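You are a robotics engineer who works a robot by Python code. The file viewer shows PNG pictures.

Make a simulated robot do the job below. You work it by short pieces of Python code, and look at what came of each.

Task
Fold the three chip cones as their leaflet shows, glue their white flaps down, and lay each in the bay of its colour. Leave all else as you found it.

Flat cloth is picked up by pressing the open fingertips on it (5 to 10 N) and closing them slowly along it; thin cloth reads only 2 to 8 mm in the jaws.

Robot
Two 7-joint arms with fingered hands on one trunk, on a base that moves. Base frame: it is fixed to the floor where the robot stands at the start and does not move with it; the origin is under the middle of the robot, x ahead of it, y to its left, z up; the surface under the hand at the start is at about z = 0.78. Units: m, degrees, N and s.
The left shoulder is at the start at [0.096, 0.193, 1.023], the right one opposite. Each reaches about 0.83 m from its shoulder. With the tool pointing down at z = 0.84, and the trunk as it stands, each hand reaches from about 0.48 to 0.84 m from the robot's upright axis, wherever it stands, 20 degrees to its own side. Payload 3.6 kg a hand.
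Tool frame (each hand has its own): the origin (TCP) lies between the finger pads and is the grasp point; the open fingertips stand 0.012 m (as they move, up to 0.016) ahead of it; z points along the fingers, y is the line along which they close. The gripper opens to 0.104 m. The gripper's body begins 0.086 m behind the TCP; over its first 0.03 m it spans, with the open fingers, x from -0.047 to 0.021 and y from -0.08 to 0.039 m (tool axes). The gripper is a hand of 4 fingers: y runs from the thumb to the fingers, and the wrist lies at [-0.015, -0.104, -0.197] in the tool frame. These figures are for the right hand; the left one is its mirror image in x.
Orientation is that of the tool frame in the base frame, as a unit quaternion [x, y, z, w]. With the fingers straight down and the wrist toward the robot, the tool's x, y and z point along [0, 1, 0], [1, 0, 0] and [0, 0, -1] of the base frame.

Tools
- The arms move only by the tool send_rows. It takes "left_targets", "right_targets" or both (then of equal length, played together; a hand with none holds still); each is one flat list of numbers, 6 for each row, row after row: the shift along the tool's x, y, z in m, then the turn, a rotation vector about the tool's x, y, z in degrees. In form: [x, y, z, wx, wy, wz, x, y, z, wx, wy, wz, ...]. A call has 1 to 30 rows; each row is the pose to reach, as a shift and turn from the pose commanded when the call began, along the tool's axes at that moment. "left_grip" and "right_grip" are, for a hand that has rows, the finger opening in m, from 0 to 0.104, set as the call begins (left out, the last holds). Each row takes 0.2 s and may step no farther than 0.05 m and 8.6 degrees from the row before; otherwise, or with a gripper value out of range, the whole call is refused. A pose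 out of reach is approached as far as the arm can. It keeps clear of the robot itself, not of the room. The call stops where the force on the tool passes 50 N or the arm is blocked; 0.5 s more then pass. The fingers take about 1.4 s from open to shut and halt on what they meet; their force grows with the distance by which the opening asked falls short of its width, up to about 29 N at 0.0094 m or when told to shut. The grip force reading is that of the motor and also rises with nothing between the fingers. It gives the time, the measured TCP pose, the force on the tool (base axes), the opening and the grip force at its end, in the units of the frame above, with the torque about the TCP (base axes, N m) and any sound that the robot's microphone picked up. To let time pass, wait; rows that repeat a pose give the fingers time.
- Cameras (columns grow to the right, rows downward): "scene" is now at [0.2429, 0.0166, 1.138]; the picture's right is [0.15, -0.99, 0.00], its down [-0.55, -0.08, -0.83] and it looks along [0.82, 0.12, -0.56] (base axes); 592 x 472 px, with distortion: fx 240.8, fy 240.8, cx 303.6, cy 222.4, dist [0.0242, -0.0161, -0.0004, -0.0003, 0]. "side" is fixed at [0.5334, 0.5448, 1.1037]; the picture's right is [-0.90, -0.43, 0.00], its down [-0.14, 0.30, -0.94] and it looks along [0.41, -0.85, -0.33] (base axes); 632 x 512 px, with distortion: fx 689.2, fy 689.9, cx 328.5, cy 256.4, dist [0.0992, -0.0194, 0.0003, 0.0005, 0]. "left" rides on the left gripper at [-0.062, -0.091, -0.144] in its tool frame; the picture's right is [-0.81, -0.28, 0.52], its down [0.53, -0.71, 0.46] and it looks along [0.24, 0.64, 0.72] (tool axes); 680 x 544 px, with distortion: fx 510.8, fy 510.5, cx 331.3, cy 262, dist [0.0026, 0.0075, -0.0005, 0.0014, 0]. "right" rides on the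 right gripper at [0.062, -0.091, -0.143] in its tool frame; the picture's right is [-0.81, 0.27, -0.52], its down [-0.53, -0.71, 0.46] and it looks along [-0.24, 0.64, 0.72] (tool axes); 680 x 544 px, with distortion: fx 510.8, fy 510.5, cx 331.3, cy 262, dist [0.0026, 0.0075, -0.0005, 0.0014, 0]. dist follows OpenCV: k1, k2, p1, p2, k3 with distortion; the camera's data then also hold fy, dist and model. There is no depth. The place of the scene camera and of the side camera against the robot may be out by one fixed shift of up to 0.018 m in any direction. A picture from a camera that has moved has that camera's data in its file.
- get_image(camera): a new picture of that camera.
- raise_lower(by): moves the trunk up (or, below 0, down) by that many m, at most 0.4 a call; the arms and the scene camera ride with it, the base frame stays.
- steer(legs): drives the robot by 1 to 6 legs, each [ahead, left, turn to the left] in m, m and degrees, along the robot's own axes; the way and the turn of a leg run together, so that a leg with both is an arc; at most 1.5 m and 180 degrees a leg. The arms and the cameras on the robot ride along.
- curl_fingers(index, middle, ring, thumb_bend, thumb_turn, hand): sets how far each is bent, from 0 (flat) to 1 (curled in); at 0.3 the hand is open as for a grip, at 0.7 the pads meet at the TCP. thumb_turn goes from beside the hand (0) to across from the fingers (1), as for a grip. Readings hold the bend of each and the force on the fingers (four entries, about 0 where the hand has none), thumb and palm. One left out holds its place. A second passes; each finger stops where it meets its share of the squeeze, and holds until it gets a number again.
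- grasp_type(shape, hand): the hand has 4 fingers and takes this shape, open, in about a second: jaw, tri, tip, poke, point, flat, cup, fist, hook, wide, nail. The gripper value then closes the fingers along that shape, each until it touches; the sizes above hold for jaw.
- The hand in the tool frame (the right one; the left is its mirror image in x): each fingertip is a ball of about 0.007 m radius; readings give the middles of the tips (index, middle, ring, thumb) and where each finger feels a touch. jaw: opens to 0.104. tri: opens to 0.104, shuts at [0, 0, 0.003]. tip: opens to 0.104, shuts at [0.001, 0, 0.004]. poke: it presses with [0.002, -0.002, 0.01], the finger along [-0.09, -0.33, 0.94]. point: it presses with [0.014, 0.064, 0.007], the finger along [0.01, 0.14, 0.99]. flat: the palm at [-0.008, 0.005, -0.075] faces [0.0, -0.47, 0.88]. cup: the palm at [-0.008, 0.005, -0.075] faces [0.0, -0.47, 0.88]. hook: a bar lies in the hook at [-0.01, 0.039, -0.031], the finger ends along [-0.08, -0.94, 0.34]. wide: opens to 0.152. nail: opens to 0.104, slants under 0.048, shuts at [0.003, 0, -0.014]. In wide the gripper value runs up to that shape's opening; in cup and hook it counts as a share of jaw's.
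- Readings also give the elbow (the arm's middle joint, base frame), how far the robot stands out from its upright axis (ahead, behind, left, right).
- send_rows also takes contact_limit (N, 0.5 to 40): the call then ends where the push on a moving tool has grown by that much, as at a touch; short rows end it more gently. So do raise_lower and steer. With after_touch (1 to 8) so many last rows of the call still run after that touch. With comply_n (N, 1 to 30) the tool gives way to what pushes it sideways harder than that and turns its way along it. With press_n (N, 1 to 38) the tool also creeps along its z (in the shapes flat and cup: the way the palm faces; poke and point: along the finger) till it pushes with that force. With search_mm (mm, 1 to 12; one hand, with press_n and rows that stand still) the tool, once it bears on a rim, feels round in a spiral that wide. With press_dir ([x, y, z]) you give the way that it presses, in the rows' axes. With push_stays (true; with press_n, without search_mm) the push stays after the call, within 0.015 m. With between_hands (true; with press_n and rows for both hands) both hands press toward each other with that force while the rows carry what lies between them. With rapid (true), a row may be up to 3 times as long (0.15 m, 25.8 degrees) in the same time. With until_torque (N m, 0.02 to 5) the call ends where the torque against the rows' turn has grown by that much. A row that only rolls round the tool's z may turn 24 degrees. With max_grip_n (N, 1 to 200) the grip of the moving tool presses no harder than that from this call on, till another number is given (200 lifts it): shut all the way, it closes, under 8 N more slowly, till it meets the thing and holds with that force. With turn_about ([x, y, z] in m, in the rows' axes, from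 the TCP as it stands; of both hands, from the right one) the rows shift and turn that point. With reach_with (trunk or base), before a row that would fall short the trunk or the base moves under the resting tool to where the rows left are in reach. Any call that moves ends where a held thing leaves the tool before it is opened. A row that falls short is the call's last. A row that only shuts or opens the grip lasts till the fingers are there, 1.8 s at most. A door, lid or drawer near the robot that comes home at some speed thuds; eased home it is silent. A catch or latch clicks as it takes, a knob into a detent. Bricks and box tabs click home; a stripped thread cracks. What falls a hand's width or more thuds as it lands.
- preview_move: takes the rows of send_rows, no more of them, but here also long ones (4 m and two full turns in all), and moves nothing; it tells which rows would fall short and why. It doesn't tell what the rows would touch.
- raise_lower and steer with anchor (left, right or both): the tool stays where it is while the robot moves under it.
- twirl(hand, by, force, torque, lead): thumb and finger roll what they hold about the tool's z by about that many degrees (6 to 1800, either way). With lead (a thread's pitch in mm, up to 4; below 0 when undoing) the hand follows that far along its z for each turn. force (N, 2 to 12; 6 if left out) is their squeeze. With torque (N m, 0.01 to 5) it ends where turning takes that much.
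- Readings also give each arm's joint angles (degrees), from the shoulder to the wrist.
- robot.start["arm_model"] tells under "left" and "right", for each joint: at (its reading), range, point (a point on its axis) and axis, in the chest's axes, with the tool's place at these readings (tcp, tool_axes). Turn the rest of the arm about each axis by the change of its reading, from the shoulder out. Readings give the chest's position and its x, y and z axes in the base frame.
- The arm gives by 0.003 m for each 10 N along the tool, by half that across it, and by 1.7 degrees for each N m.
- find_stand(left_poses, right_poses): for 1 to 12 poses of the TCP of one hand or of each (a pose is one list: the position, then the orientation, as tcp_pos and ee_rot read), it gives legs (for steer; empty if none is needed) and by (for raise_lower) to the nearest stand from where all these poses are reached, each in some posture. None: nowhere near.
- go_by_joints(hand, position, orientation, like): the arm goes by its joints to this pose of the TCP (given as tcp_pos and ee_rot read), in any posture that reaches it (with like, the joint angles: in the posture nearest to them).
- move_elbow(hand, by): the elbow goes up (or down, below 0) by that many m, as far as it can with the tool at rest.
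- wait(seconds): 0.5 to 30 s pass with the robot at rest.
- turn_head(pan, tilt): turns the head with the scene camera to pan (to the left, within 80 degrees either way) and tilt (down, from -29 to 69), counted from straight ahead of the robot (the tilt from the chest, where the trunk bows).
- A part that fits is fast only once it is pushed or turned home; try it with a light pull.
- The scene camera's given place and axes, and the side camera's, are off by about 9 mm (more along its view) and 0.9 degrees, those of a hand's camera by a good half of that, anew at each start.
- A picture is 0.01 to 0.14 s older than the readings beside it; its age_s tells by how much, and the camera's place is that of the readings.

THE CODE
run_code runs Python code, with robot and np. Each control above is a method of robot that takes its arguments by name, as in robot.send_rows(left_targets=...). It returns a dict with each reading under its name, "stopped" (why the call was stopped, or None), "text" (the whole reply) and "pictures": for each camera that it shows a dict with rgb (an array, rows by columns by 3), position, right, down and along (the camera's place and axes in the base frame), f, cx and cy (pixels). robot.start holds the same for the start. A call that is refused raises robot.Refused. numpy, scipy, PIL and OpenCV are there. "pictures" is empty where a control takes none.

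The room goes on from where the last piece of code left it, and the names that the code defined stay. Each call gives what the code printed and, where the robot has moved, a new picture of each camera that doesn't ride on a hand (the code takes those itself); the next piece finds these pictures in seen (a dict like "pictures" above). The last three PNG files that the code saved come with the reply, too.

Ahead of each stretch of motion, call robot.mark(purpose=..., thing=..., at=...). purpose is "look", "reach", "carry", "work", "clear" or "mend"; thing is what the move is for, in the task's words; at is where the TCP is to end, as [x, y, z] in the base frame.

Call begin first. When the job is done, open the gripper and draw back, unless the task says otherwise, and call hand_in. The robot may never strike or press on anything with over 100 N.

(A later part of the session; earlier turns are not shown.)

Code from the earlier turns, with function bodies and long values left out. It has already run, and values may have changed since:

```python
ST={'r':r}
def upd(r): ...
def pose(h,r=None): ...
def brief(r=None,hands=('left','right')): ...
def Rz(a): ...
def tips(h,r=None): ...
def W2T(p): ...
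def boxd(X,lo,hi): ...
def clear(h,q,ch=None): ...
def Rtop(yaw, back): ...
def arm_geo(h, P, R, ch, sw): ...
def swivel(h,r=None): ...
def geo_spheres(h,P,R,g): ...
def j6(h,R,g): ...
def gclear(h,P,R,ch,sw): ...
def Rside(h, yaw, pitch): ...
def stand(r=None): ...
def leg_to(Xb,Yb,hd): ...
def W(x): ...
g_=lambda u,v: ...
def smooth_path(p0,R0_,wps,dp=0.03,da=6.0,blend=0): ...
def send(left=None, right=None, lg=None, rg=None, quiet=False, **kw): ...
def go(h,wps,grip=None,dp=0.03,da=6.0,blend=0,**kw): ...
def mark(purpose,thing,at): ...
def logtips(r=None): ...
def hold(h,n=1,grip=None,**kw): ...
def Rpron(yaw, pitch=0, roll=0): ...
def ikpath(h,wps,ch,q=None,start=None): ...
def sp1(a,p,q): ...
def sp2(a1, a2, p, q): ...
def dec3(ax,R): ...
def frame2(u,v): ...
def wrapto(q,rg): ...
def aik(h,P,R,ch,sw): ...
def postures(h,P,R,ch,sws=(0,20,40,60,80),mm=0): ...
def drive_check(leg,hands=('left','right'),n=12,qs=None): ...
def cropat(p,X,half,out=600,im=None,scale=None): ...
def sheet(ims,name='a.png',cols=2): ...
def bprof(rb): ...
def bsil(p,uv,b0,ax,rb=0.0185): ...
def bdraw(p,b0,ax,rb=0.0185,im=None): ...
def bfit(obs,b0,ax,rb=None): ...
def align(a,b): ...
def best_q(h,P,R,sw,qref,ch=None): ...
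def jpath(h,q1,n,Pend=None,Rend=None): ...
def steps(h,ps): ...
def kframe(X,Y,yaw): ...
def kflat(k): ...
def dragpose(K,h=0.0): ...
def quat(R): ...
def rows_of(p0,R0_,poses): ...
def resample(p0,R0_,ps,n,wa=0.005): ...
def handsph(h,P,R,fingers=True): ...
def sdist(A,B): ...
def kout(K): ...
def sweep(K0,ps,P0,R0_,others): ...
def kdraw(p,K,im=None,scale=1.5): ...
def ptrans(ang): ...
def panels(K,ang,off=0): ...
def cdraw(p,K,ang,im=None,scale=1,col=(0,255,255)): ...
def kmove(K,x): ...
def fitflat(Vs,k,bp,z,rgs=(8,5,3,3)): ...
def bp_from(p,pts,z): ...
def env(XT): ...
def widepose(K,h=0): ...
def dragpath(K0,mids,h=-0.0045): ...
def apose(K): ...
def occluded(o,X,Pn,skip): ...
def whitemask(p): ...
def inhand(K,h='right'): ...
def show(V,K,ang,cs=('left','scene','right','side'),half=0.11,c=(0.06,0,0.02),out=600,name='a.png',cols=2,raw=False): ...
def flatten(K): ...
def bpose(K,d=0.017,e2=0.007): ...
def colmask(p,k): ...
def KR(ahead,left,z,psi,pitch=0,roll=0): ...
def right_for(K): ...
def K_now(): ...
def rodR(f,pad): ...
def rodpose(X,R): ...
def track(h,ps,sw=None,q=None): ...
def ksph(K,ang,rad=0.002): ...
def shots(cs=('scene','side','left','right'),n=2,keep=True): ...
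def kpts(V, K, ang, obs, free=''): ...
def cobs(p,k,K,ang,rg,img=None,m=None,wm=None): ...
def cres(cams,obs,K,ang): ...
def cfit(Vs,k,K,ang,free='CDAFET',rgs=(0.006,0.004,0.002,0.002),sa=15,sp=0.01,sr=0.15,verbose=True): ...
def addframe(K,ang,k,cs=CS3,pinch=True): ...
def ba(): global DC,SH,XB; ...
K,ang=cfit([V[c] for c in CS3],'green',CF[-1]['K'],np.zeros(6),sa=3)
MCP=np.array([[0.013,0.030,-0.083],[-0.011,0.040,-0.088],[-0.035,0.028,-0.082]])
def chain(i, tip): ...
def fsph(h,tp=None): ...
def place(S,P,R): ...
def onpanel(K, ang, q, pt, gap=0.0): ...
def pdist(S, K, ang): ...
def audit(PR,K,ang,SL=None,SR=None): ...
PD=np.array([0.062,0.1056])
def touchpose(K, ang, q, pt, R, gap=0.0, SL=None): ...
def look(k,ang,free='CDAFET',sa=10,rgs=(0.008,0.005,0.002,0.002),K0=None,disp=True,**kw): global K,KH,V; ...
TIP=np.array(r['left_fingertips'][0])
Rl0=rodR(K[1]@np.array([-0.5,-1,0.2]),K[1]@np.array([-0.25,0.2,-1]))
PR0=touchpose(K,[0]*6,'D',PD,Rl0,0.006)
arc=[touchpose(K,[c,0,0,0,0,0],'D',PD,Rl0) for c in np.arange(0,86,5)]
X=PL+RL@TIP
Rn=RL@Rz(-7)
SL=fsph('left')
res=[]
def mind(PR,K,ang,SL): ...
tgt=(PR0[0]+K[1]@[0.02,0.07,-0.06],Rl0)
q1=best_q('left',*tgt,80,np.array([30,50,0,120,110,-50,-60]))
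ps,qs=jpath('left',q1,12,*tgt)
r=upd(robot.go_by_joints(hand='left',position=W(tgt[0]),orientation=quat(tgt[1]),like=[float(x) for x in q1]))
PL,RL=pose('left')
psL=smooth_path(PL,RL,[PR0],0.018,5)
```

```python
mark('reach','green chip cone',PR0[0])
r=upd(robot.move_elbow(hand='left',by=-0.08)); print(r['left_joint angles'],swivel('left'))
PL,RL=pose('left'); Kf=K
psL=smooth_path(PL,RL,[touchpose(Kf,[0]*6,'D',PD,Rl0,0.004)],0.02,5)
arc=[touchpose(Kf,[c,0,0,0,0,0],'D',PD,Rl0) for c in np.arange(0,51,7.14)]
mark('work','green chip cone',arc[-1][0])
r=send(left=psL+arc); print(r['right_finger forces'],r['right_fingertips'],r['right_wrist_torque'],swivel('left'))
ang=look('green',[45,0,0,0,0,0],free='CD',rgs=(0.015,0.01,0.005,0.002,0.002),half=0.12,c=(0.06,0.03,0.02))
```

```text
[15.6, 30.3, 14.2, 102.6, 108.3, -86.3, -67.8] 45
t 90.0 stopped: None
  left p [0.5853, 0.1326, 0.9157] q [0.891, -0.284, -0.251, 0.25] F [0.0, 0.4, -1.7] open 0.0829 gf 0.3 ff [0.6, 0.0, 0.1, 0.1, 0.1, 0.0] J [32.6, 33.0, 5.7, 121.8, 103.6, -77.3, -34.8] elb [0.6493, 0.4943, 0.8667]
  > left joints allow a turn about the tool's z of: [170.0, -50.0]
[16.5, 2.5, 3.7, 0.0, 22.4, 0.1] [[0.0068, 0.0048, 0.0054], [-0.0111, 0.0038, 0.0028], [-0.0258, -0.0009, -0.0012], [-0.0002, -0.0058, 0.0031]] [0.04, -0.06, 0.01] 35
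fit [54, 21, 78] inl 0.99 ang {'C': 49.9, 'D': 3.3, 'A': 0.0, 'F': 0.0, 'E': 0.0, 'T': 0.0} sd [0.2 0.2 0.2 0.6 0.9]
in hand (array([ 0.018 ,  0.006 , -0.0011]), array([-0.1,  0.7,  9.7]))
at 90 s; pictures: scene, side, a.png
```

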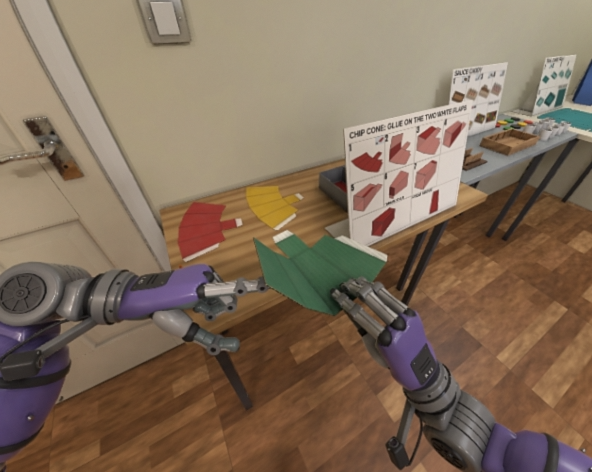

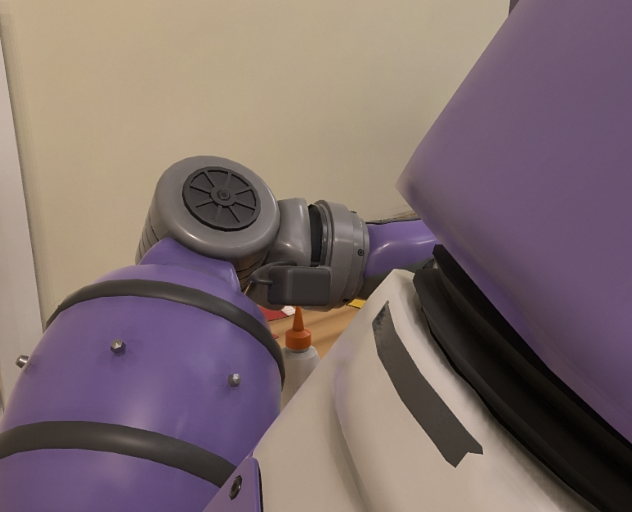

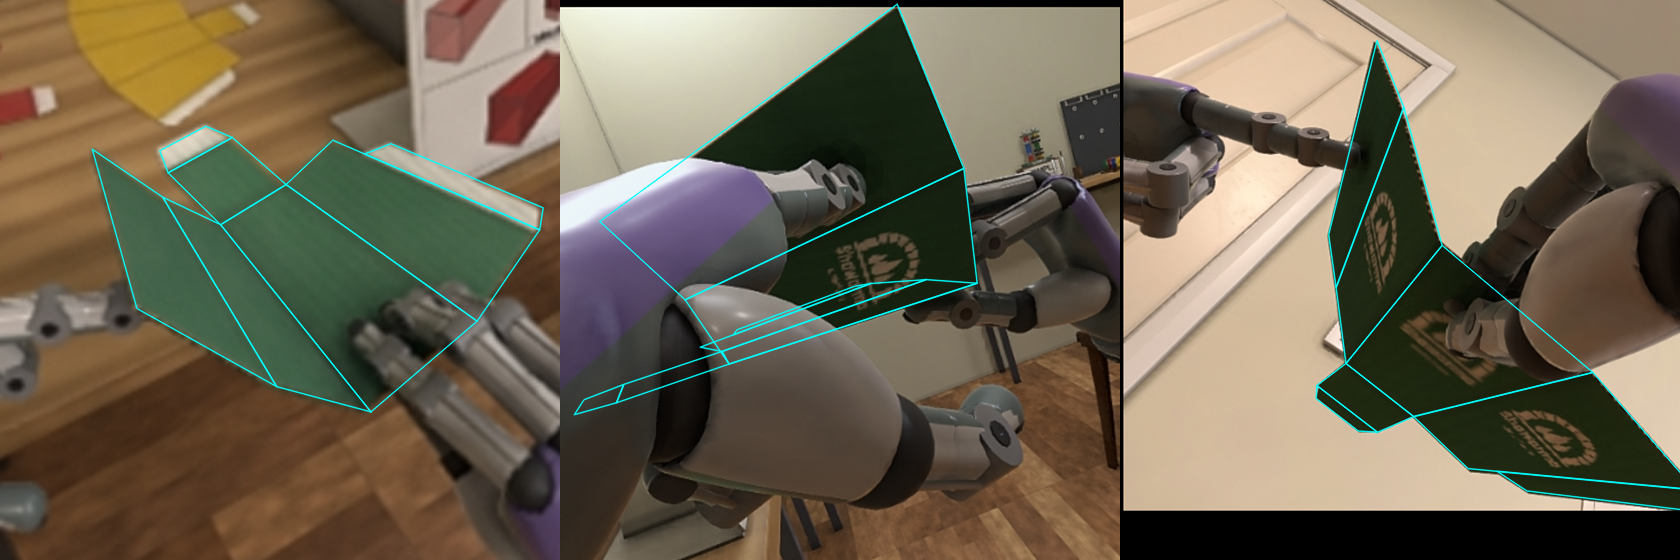

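```python
Kf=K
arc=[touchpose(Kf,[c,3,0,0,0,0],'D',PD,Rl0) for c in np.linspace(57,102,7)]
mark('work','green chip cone',arc[-1][0])
r=send(left=arc); print(r['right_finger forces'],r['right_fingertips'],swivel('left'))
ang=look('green',[102,3,0,0,0,0],free='CD',rgs=(0.01,0.005,0.002,0.002),half=0.12,c=(0.06,0.02,0.04),name='b.png')
r=send(left=[touchpose(Kf,[c,0,0,0,0,0],'D',PD,Rl0) for c in (95,88,80)])
ang=look('green',[86,0,0,0,0,0],free='CD',rgs=(0.012,0.008,0.004,0.002,0.002),half=0.12,c=(0.06,0.02,0.04))
```

```text
t 92.0 stopped: None
  left p [0.5649, 0.0679, 0.9388] q [0.892, -0.28, -0.251, 0.251] F [1.5, -0.4, -0.2] open 0.0877 gf 0.2 ff [0.3, 0.0, 0.0, 0.1, 0.1, 0.1] J [45.4, 29.0, -5.6, 118.8, 95.6, -73.6, -26.9] elb [0.6649, 0.4315, 0.8718]
  > left joints allow a turn about the tool's z of: [170.0, -160.0]
[15.7, 3.3, 3.2, 0.0, 22.5, 0.0] [[0.0068, 0.0048, 0.0054], [-0.0111, 0.0038, 0.0028], [-0.0271, 0.0007, -0.0002], [-0.0002, -0.0058, 0.0031]] 31
fit [31, 24, 58] inl 0.96 ang {'C': 106.0, 'D': 3.6, 'A': 0.0, 'F': 0.0, 'E': 0.0, 'T': 0.0} sd [0.3 0.2 0.2 0.8 1.9]
in hand (array([ 0.0169,  0.004 , -0.0026]), array([-0.1,  3.8,  7.3]))
t 93.2 stopped: None
  left p [0.5732, 0.1002, 0.9362] q [0.892, -0.281, -0.246, 0.255] F [0.1, 0.8, -0.4] open 0.0841 gf 0.1 ff [0.2, 0.0, 0.1, 0.0, 0.0, 0.0] J [39.8, 31.1, 0.4, 122.4, 99.1, -75.3, -28.7] elb [0.6582, 0.4622, 0.8686]
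  > left joints allow a turn about the tool's z of: [170.0, -60.0]
fit [36, 13, 54] inl 0.95 ang {'C': 80.6, 'D': 3.7, 'A': 0.0, 'F': 0.0, 'E': 0.0, 'T': 0.0} sd [0.3 0.2 0.2 0.8 2. ]
in hand (array([ 0.0177,  0.0054, -0.0031]), array([-0.1,  3.6,  8.2]))
at 93 s; pictures: scene, side, b.png, a.png
```

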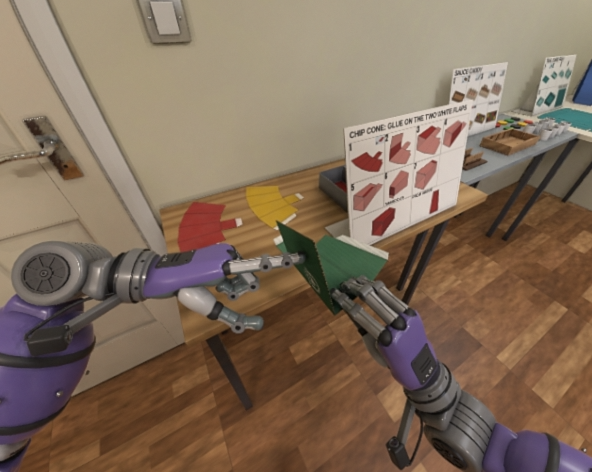

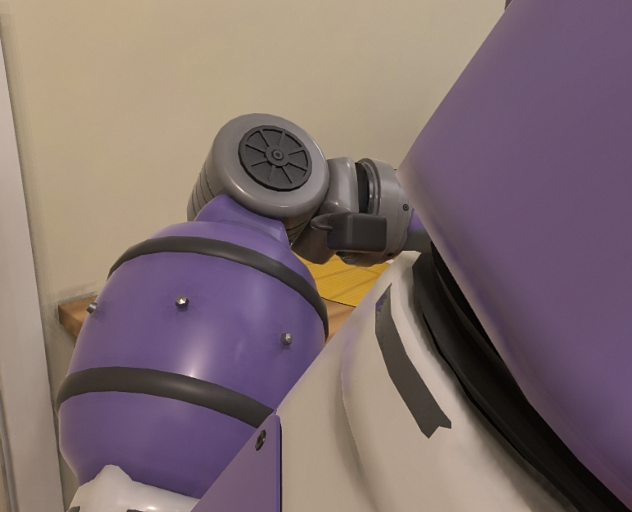

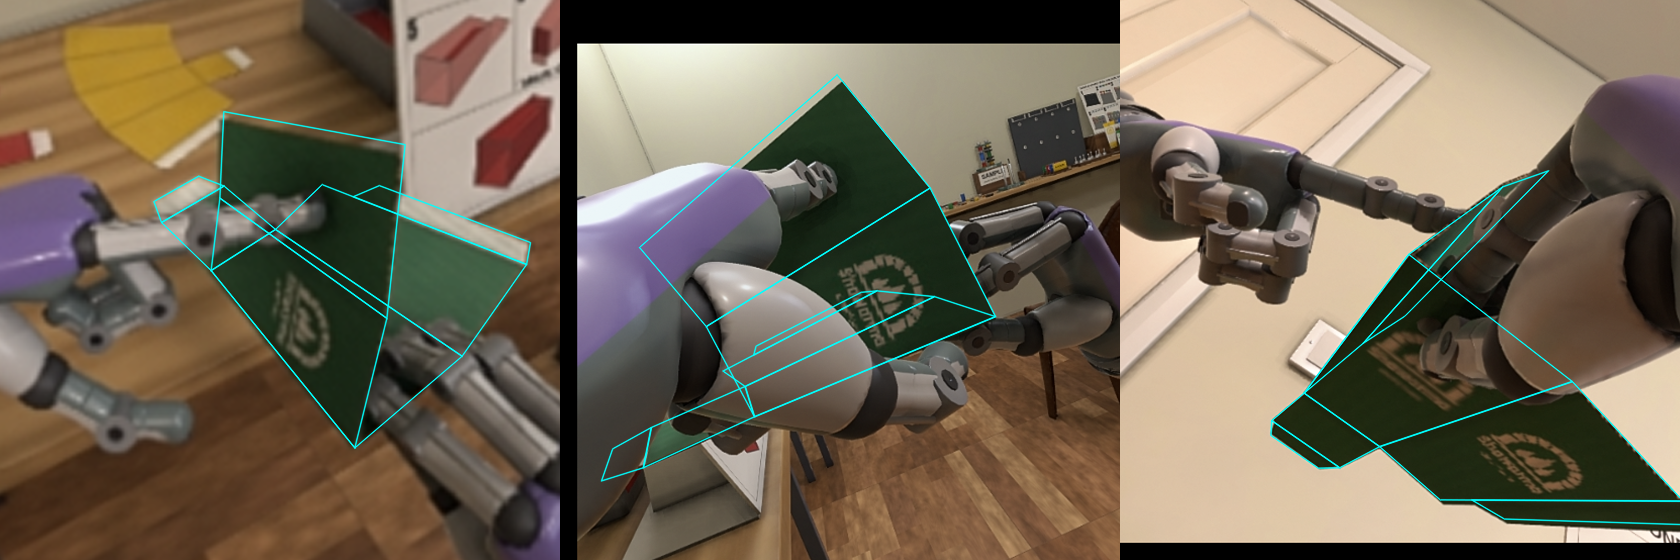

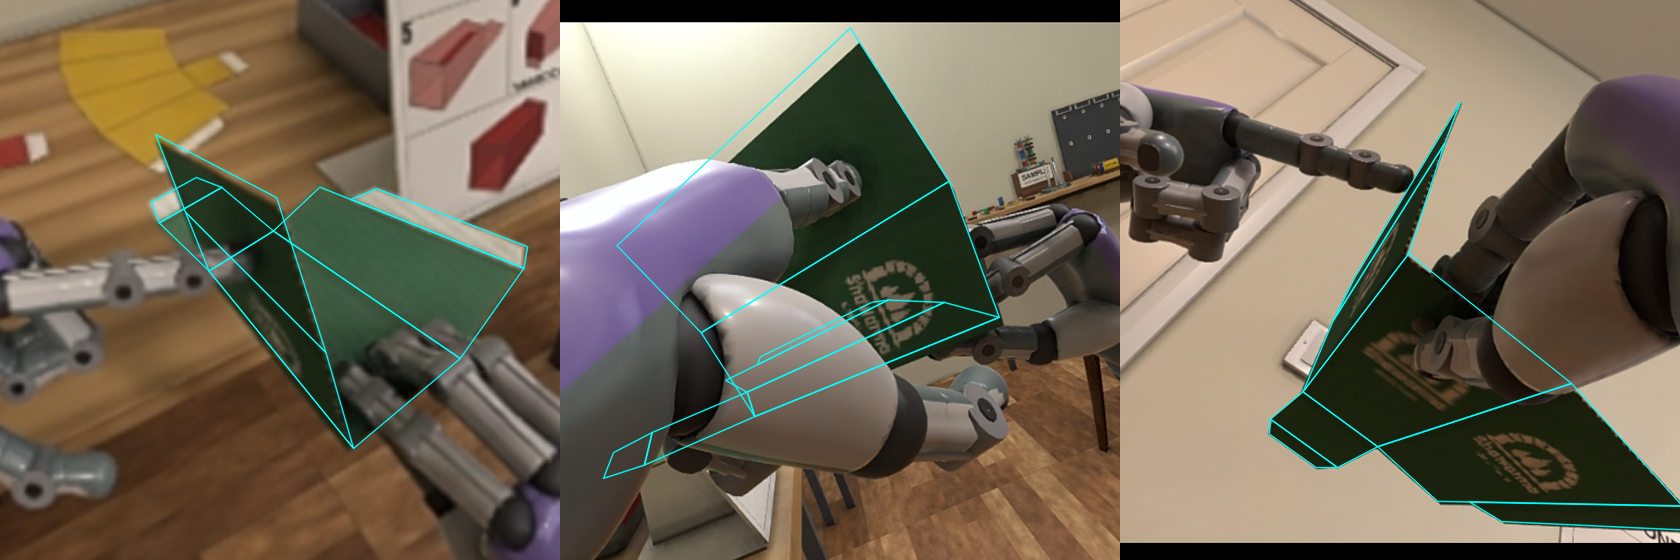

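```python
mark('work','green chip cone',touchpose(Kf,[62,0,0,0,0,0],'D',PD,Rl0)[0])
r=send(left=[touchpose(Kf,[c,0,0,0,0,0],'D',PD,Rl0) for c in (71,62)])
ang=look('green',[72,2,0,0,0,0],free='CD',rgs=(0.015,0.01,0.006,0.003,0.002),half=0.12,c=(0.06,0.02,0.04)); print(audit(pose('left'),K,ang))
```

```text
t 94.1 stopped: None
  left p [0.5801, 0.1228, 0.9251] q [0.891, -0.283, -0.252, 0.252] F [-0.2, 0.1, -0.7] open 0.0844 gf 0.1 ff [0.1, 0.0, 0.0, 0.0, 0.0, 0.0] J [35.3, 32.4, 4.1, 122.6, 102.3, -76.7, -32.0] elb [0.657, 0.4858, 0.8661]
  > left joints allow a turn about the tool's z of: [170.0, -60.0]
fit [40, 18, 61] inl 0.93 ang {'C': 65.4, 'D': 2.3, 'A': 0.0, 'F': 0.0, 'E': 0.0, 'T': 0.0} sd [0.3 0.2 0.2 0.7 1.2]
in hand (array([ 0.0183,  0.0059, -0.0011]), array([0.1, 2.9, 6.7]))
tip 0.0018 index 0.0050 rest 0.059(D) right 0.080 env 0.103
at 94 s; pictures: scene, side, a.png
```

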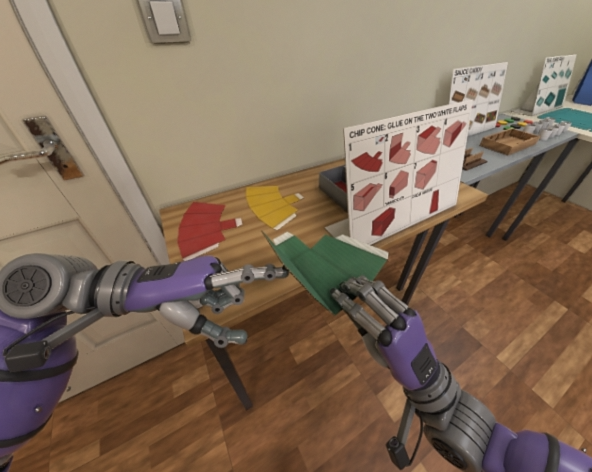

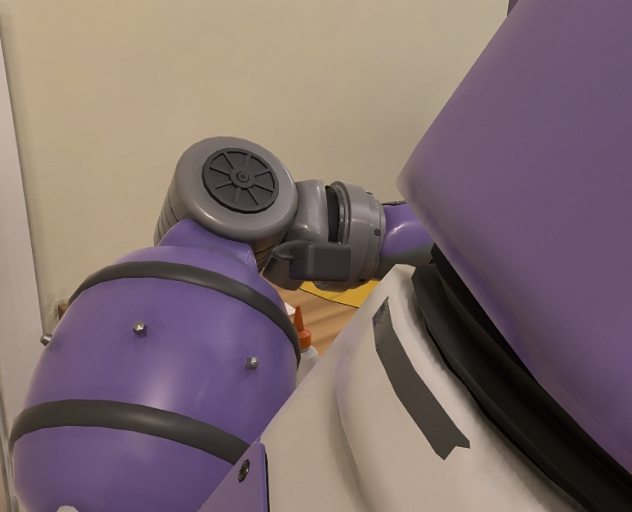

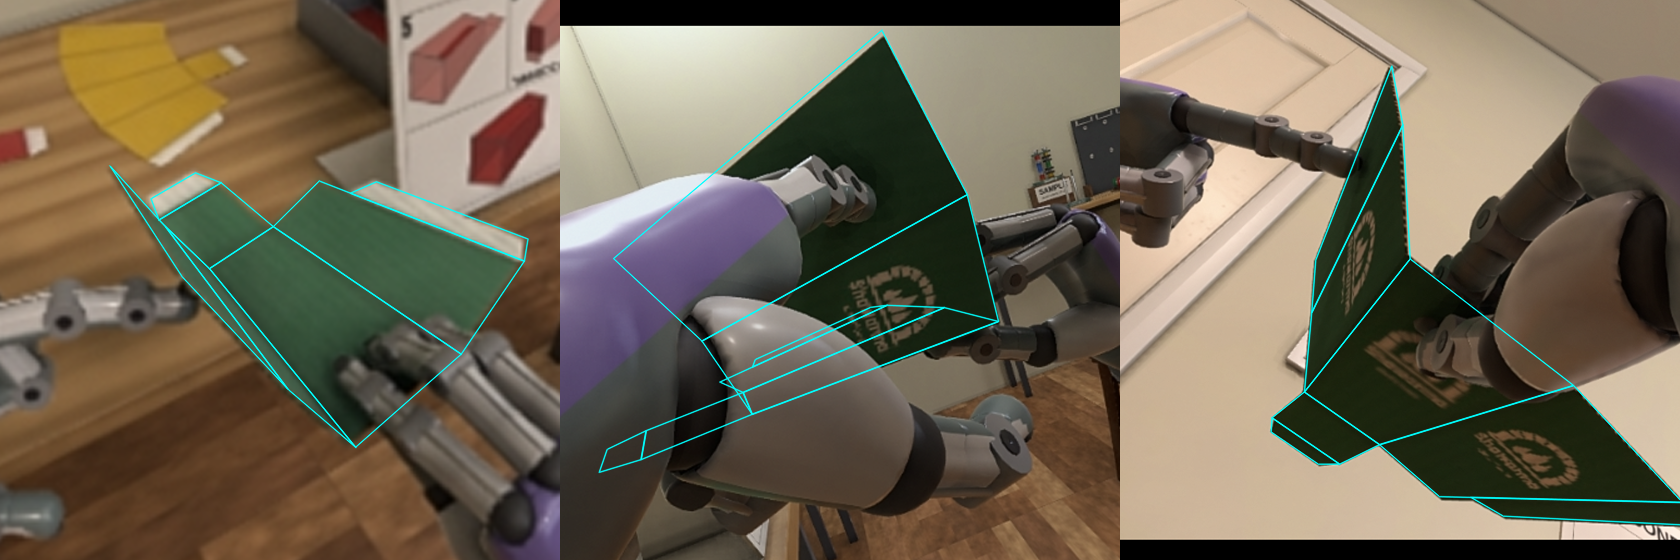

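```python
mark('work','green chip cone',touchpose(Kf,[50,0,0,0,0,0],'D',PD,Rl0)[0])
r=send(left=[touchpose(Kf,[c,0,0,0,0,0],'D',PD,Rl0) for c in (56,50)])
ang=look('green',[62,2,0,0,0,0],free='CD',rgs=(0.012,0.008,0.004,0.002,0.002),half=0.12,c=(0.06,0.02,0.04)); print(audit(pose('left'),K,ang))
```

```text
t 95.1 stopped: None
  left p [0.5833, 0.133, 0.9159] q [0.891, -0.284, -0.251, 0.252] F [0.6, -0.1, -0.7] open 0.0832 gf 0.0 ff [0.0, 0.0, 0.1, 0.1, 0.0, 0.1] J [32.4, 32.7, 5.8, 122.4, 103.4, -77.2, -34.6] elb [0.6497, 0.4974, 0.8682]
  > left joints allow a turn about the tool's z of: [170.0, -50.0]
fit [52, 10, 83] inl 0.92 ang {'C': 57.2, 'D': 0.4, 'A': 0.0, 'F': 0.0, 'E': 0.0, 'T': 0.0} sd [0.2 0.2 0.2 0.6 1. ]
in hand (array([ 0.0182,  0.0068, -0.0004]), array([0.5, 2.8, 4.8]))
tip 0.0019 index 0.0031 rest 0.054(D) right 0.081 env 0.100
at 95 s; pictures: scene, side, a.png
```

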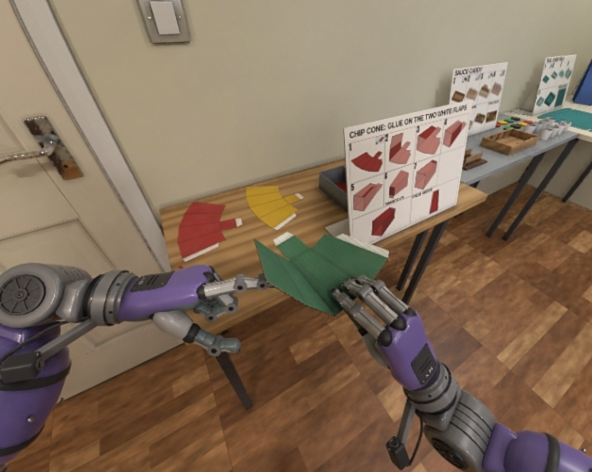

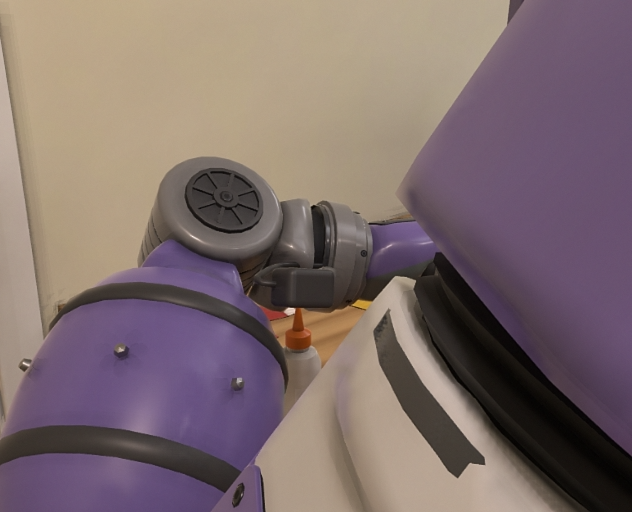

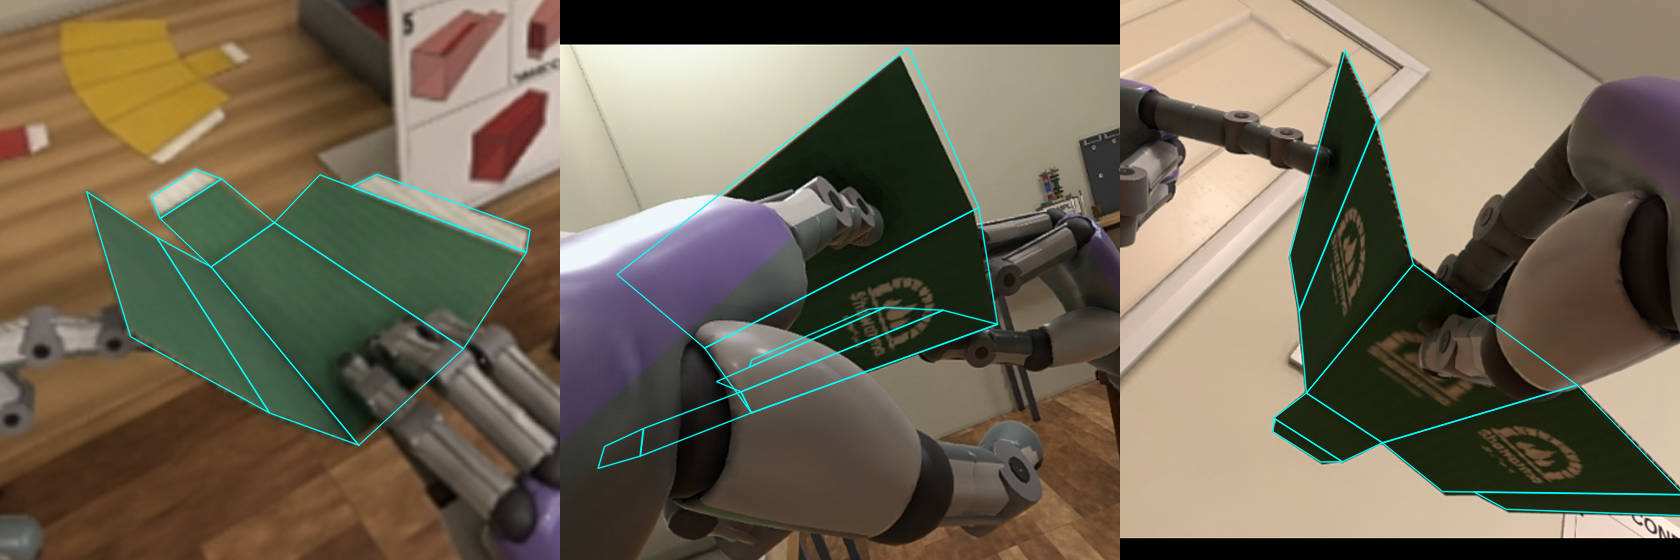

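```python
def rsph(ringtip=None):
    tp=np.array(ST['r']['right_fingertips'],float); S,tag=fsph('right',tp); S=S.copy()
    def setc(i,c):
        o=[]
        for (a,b),n in zip(zip(c,c[1:]),(5,3,2)): o+=[a+(b-a)*t for t in np.linspace(0,1,n+1)[1:]]
        S[tag==i,:3]=o
    setc(0,[MCP[0],np.array([0.008,0.019,-0.033]),np.array([0.0065,0.0123,-0.0085]),np.array([0.0065,0.007,0.005])])
    setc(1,[MCP[1],np.array([-0.011,0.037,-0.0265]),np.array([-0.011,0.021,-0.002]),np.array([-0.011,0.006,0.003])])
    return S,tag
SR,tg=rsph(); SRw=place(SR,*pose('right'))
print('C stop',[(c,round(float(pdist(SRw,K,[c,0,0,0,0,0])['C'].min()),4)) for c in range(105,140,5)])
for c in (90,100,110,120,125): print(c,[(d,round(float(pdist(SRw,K,[c,d,0,0,0,0])['D'].min()),3)) for d in range(60,150,10)])
print('A stop',[(c,round(float(pdist(SRw,K,[60,0,c,0,0,0])['A'].min()),4)) for c in range(80,125,5)])
print((SRw[tg==2,:3]-K[0])@K[1])
```

```text
C stop [(105, 0.0058), (110, 0.0042), (115, 0.0026), (120, 0.0009), (125, -0.0008), (130, -0.0027), (135, -0.0049)]
90 [(60, 0.037), (70, 0.034), (80, 0.03), (90, 0.025), (100, 0.019), (110, 0.013), (120, 0.003), (130, -0.005), (140, -0.008)]
100 [(60, 0.03), (70, 0.027), (80, 0.024), (90, 0.02), (100, 0.015), (110, 0.007), (120, -0.003), (130, -0.006), (140, -0.009)]
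110 [(60, 0.022), (70, 0.021), (80, 0.019), (90, 0.016), (100, 0.01), (110, 0.002), (120, -0.006), (130, -0.008), (140, -0.008)]
120 [(60, 0.016), (70, 0.016), (80, 0.015), (90, 0.012), (100, 0.005), (110, -0.002), (120, -0.008), (130, -0.005), (140, -0.005)]
125 [(60, 0.014), (70, 0.014), (80, 0.014), (90, 0.009), (100, 0.003), (110, -0.003), (120, -0.008), (130, -0.004), (140, -0.003)]
A stop [(80, 0.0033), (85, 0.003), (90, 0.0026), (95, 0.0013), (100, -0.0005), (105, -0.0025), (110, -0.0044), (115, -0.0063), (120, -0.0076)]
[[-0.0554 -0.0247  0.0269]
 [-0.0454 -0.0241  0.0274]
 [-0.0354 -0.0234  0.0279]
 [-0.0255 -0.0228  0.0284]
 [-0.0155 -0.0221  0.0289]
 [-0.0078 -0.0219  0.025 ]
 [-0.0001 -0.0217  0.021 ]
 [ 0.0075 -0.0215  0.017 ]
 [ 0.0126 -0.0216  0.0108]
 [ 0.0178 -0.0216  0.0047]]
at 95 s; pictures: none, as the robot has not moved
```

```python
PD2=np.array([0.0555,0.120])
def rodCD(K,tot):
    z=np.interp(tot,[60,120,170,220],[0.2,0.0,-0.45,-1.0]); return rodR(K[1]@np.array([-0.5,-1,z]),K[1]@np.array([-0.25,0.2,-1]))
def cdpath(K,states,n):
    st=np.array(states,float); s=np.r_[0,np.cumsum(np.abs(np.diff(st[:,0]))*1.0+np.abs(np.diff(st[:,1]))*0.5)]
    st=np.c_[[np.interp(np.linspace(0,s[-1],n+1)[1:],s,st[:,i]) for i in range(2)]].T
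    return [touchpose(K,[c,d,0,0,0,0],'D',PD2,rodCD(K,c+d)) for c,d in st],st
Kf=K
p1,s1=cdpath(Kf,[(57,0),(100,4),(122,6),(123,45)],11)
p2,s2=cdpath(Kf,[(123,45),(123,80),(116,100),(104,114)],9)
for a,(c,d) in zip(p1+p2,np.r_[s1,s2]): print(round(c),round(d),audit(a,Kf,[c,d,0,0,0,0],SR=SRw),((a[0]+a[1]@TIP)-Kf[0])@Kf[1])
print(steps('left',p1+p2),robot.preview_move(left_targets=rows_of(*pose('left'),p1+p2))['text'])
```

```text
65 1 tip 0.0002 index 0.0030 rest 0.057(D) right 0.086 env 0.106 [0.0508 0.0749 0.0799]
72 1 tip 0.0002 index 0.0038 rest 0.058(D) right 0.083 env 0.109 [0.0496 0.0634 0.0857]
80 2 tip 0.0002 index 0.0045 rest 0.057(D) right 0.078 env 0.111 [0.0484 0.0513 0.0898]
88 3 tip 0.0002 index 0.0052 rest 0.053(D) right 0.072 env 0.114 [0.0471 0.0387 0.0922]
95 4 tip 0.0002 index 0.0058 rest 0.048(D) right 0.067 env 0.117 [0.0457 0.026  0.0928]
103 4 tip 0.0002 index 0.0063 rest 0.043(C) right 0.062 env 0.119 [0.0444 0.0132 0.0916]
111 5 tip 0.0002 index 0.0068 rest 0.038(C) right 0.057 env 0.119 [0.0431 0.0007 0.0886]
119 6 tip 0.0002 index 0.0071 rest 0.033(C) right 0.049 env 0.123 [ 0.0419 -0.0112  0.084 ]
122 14 tip 0.0002 index 0.0075 rest 0.030(C) right 0.046 env 0.141 [ 0.0409 -0.0212  0.0787]
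123 30 tip 0.0001 index 0.0078 rest 0.026(C) right 0.046 env 0.161 [ 0.0399 -0.0287  0.0724]
123 45 tip 0.0001 index 0.0079 rest 0.023(C) right 0.043 env 0.178 [ 0.0385 -0.0343  0.0644]
123 57 tip 0.0001 index 0.0078 rest 0.021(C) right 0.038 env 0.189 [ 0.0374 -0.0367  0.0577]
123 69 tip 0.0001 index 0.0075 rest 0.020(C) right 0.032 env 0.199 [ 0.0361 -0.0377  0.0507]
123 80 tip 0.0001 index 0.0071 rest 0.019(C) right 0.027 env 0.207 [ 0.0349 -0.0371  0.044 ]
120 87 tip 0.0000 index 0.0069 rest 0.019(C) right 0.024 env 0.209 [ 0.0344 -0.0344  0.0427]
118 94 tip 0.0000 index 0.0067 rest 0.019(C) right 0.022 env 0.210 [ 0.0338 -0.0314  0.0413]
115 101 tip 0.0000 index 0.0064 rest 0.019(C) right 0.021 env 0.210 [ 0.0334 -0.0281  0.0405]
112 105 tip 0.0000 index 0.0064 rest 0.020(C) right 0.020 env 0.209 [ 0.0332 -0.0244  0.0417]
108 110 tip 0.0000 index 0.0063 rest 0.021(C) right 0.018 env 0.208 [ 0.033  -0.0205  0.0427]
104 114 tip 0.0000 index 0.0063 rest 0.021(C) right 0.017 env 0.207 [ 0.0329 -0.0166  0.0435]
(np.float64(0.018), np.float64(7.0)) every row is in reach
left fingertips at the last pose, as now bent (base frame): [[0.51, -0.014, 0.981], [0.581, 0.059, 1.023], [0.596, 0.054, 1.025], [0.539, 0.08, 0.98]]
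at 95 s; pictures: scene, side
```

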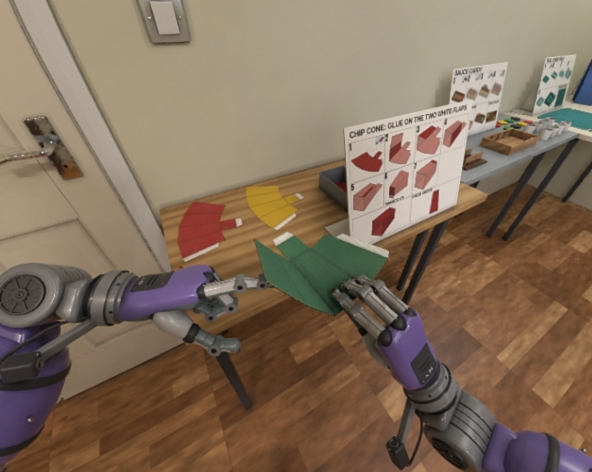

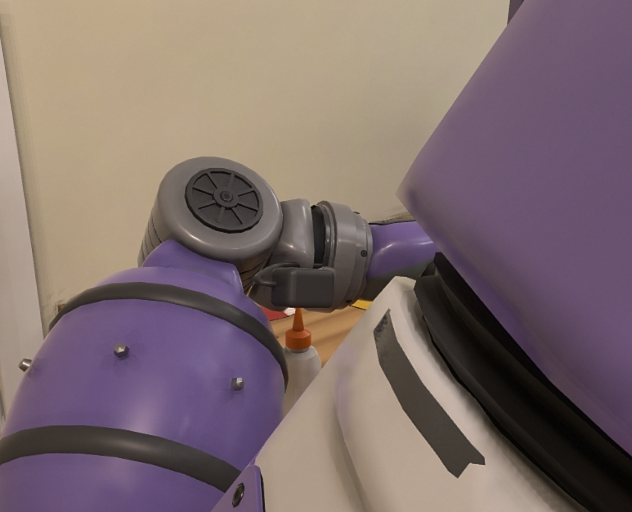

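```python
mark('work','green chip cone',p2[-1][0])
r=send(left=p1); print(r['right_finger forces'],r['right_fingertips'],swivel('left'))
ang=look('green',[123,45,0,0,0,0],free='CD',rgs=(0.012,0.008,0.004,0.002,0.002),half=0.10,c=(0.06,0.0,0.03)); print(audit(pose('left'),K,ang))
```

```text
t 97.7 stopped: None
  left p [0.5612, 0.0447, 0.9589] q [0.952, -0.258, -0.156, 0.051] F [0.5, -0.1, 1.7] open 0.0823 gf 0.4 ff [1.1, 0.0, 0.0, 0.0, 0.0, 0.0] J [71.3, 30.5, -23.9, 118.0, 81.2, -88.6, -0.7] elb [0.7174, 0.3491, 0.9365]
  > left joints allow a turn about the tool's z of: [170.0, -200.0]
[20.2, 4.1, 2.4, 0.0, 23.2, 0.0] [[0.0061, 0.0054, 0.006], [-0.0111, 0.0038, 0.0028], [-0.0288, 0.0027, -0.0001], [-0.0004, -0.0061, 0.0031]] 38
fit [30, 50, 61] inl 0.96 ang {'C': 136.0, 'D': 17.3, 'A': 0.0, 'F': 0.0, 'E': 0.0, 'T': 0.0} sd [0.4 0.2 0.2 1.4 2.4]
in hand (array([ 0.017 ,  0.0026, -0.0011]), array([-2.4,  7.9,  7.5]))
tip 0.0002 index 0.0080 rest 0.034(C) right 0.040 env 0.177
at 98 s; pictures: scene, side, a.png
```

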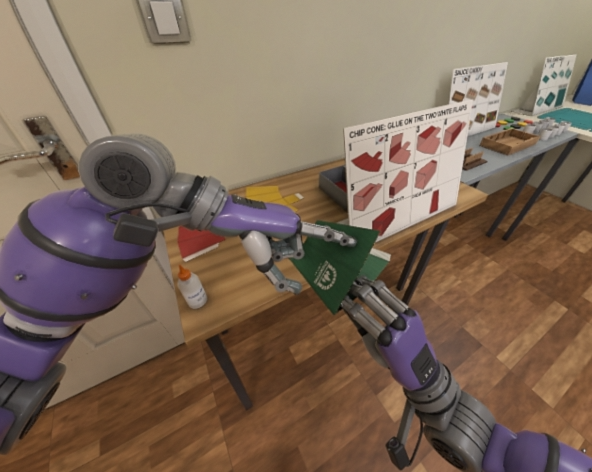

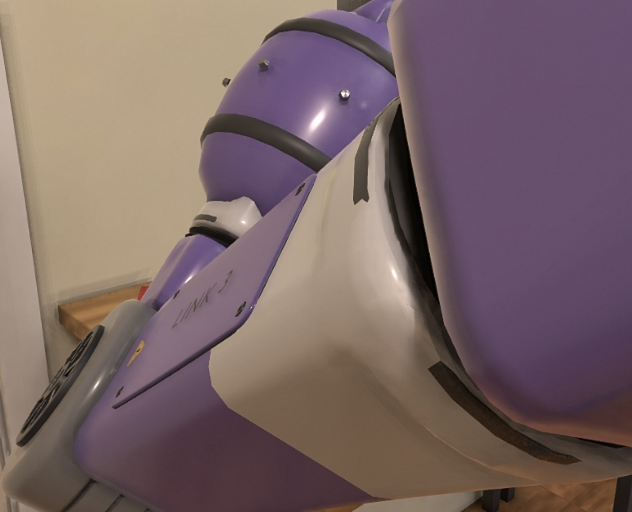

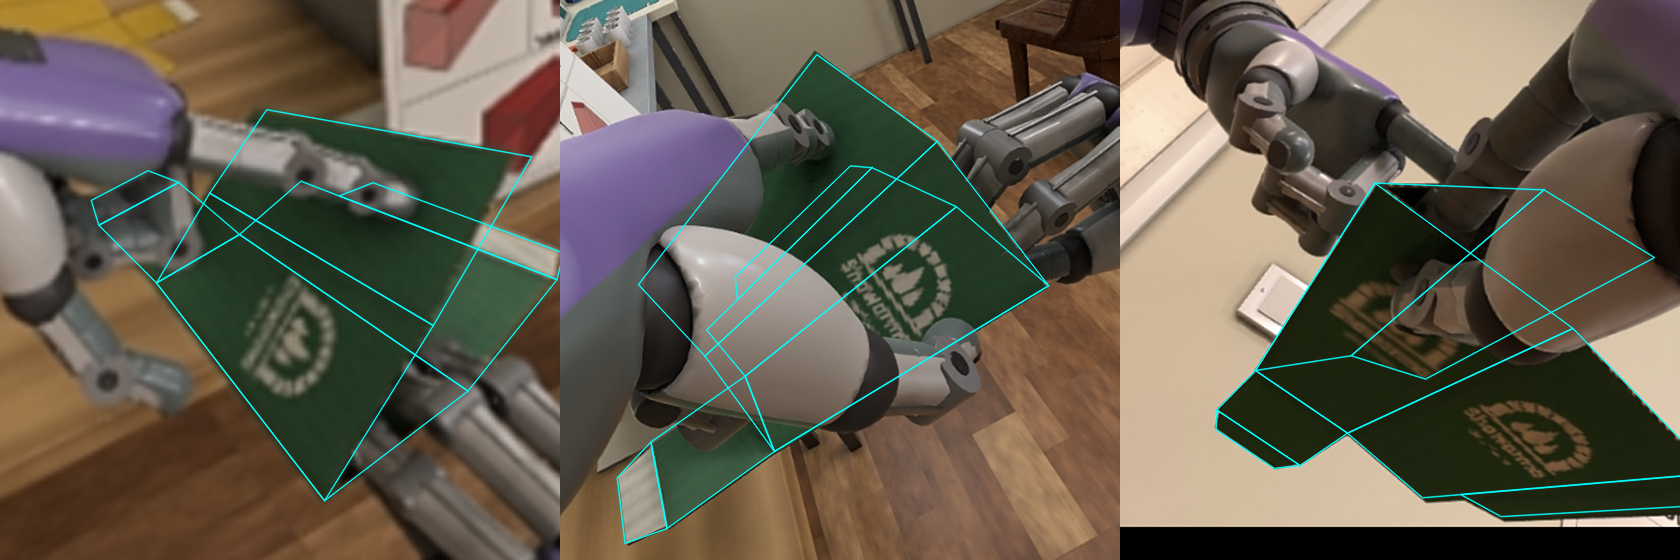

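```python
SR,tg=rsph(); SRw=place(SR,*pose('right')); Kf=K
for c in (100,110,120,130,136): print(c,round(float(pdist(SRw,K,[c,0,0,0,0,0])['C'].min()),4),[(d,round(float(pdist(SRw,K,[c,d,0,0,0,0])['D'].min()),3)) for d in range(50,140,10)])
Rk,tk=ptrans(ang)['D']; print('contact',(((tips('left')[0]-K[0])@K[1])-tk)@Rk)
p2,s2=cdpath(Kf,[(135,18),(132,45),(127,70),(120,90)],9)
for a,(c,d) in zip(p2,s2): print(round(c),round(d),audit(a,Kf,[c,d,0,0,0,0],SR=SRw),((a[0]+a[1]@TIP)-Kf[0])@Kf[1])
print((tips('left')[0]-K[0])@K[1],steps('left',p2))
mark('work','green chip cone',p2[-1][0])
r=send(left=p2,contact_limit=3.5); print(r['right_finger forces'],r['right_fingertips'],swivel('left'))
ang=look('green',[122,85,0,0,0,0],free='CD',rgs=(0.012,0.008,0.004,0.002,0.002),half=0.10,c=(0.06,0.0,0.03)); print(audit(pose('left'),K,ang))
```

```text
100 0.0123 [(50, 0.036), (60, 0.035), (70, 0.032), (80, 0.028), (90, 0.023), (100, 0.017), (110, 0.007), (120, -0.004), (130, -0.004)]
110 0.0098 [(50, 0.028), (60, 0.027), (70, 0.026), (80, 0.023), (90, 0.018), (100, 0.01), (110, 0.001), (120, -0.007), (130, -0.004)]
120 0.0066 [(50, 0.021), (60, 0.021), (70, 0.02), (80, 0.017), (90, 0.011), (100, 0.004), (110, -0.003), (120, -0.008), (130, -0.003)]
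130 0.0029 [(50, 0.015), (60, 0.015), (70, 0.014), (80, 0.01), (90, 0.005), (100, -0.001), (110, -0.006), (120, -0.007), (130, -0.0)]
136 -0.0002 [(50, 0.012), (60, 0.012), (70, 0.01), (80, 0.006), (90, 0.002), (100, -0.002), (110, -0.007), (120, -0.006), (130, -0.0)]
contact [ 0.0532  0.1149 -0.0087]
134 27 tip -0.0000 index 0.0077 rest 0.024(C) right 0.042 env 0.159 [ 0.0389 -0.0403  0.0631]
133 37 tip 0.0000 index 0.0077 rest 0.023(C) right 0.039 env 0.169 [ 0.0384 -0.0422  0.0596]
132 46 tip 0.0000 index 0.0076 rest 0.022(C) right 0.036 env 0.179 [ 0.0379 -0.0434  0.0559]
130 54 tip -0.0000 index 0.0075 rest 0.021(C) right 0.034 env 0.186 [ 0.0373 -0.0433  0.0532]
129 62 tip 0.0000 index 0.0074 rest 0.020(C) right 0.032 env 0.192 [ 0.0367 -0.0428  0.0504]
127 70 tip 0.0000 index 0.0072 rest 0.019(C) right 0.029 env 0.197 [ 0.0361 -0.0417  0.0475]
125 77 tip -0.0000 index 0.0070 rest 0.019(C) right 0.027 env 0.200 [ 0.0356 -0.0397  0.0463]
122 83 tip 0.0000 index 0.0068 rest 0.019(C) right 0.026 env 0.202 [ 0.035  -0.0374  0.045 ]
120 90 tip 0.0000 index 0.0066 rest 0.019(C) right 0.024 env 0.203 [ 0.0345 -0.0349  0.0437]
[ 0.0378 -0.0345  0.0612] (np.float64(0.009), np.float64(7.1))
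t 100.1 stopped: None
  left p [0.5627, 0.0521, 0.9709] q [0.946, -0.264, -0.152, -0.115] F [-0.8, -0.6, 1.4] open 0.0799 gf 1.3 ff [1.7, 0.0, 0.1, 0.0, 0.0, 0.1] J [88.0, 29.4, -37.6, 106.9, 88.8, -99.5, 6.7] elb [0.7386, 0.3027, 0.9949]
  > left joints allow a turn about the tool's z of: [110.0, -200.0]
[19.1, 4.3, 2.0, 0.0, 23.2, 0.0] [[0.0057, 0.0053, 0.0042], [-0.0111, 0.0038, 0.0028], [-0.0279, 0.0028, 0.0009], [-0.0004, -0.0061, 0.0031]] 47
fit [32, 57, 48] inl 0.91 ang {'C': 141.4, 'D': 51.6, 'A': 0.0, 'F': 0.0, 'E': 0.0, 'T': 0.0} sd [0.5 0.2 0.2 1.2 1.7]
in hand (array([ 0.0168,  0.0021, -0.001 ]), array([-0.6, 13.2,  4. ]))
tip -0.0018 index 0.0061 rest 0.039(C) right 0.025 env 0.205
at 100 s; pictures: scene, side, a.png
```

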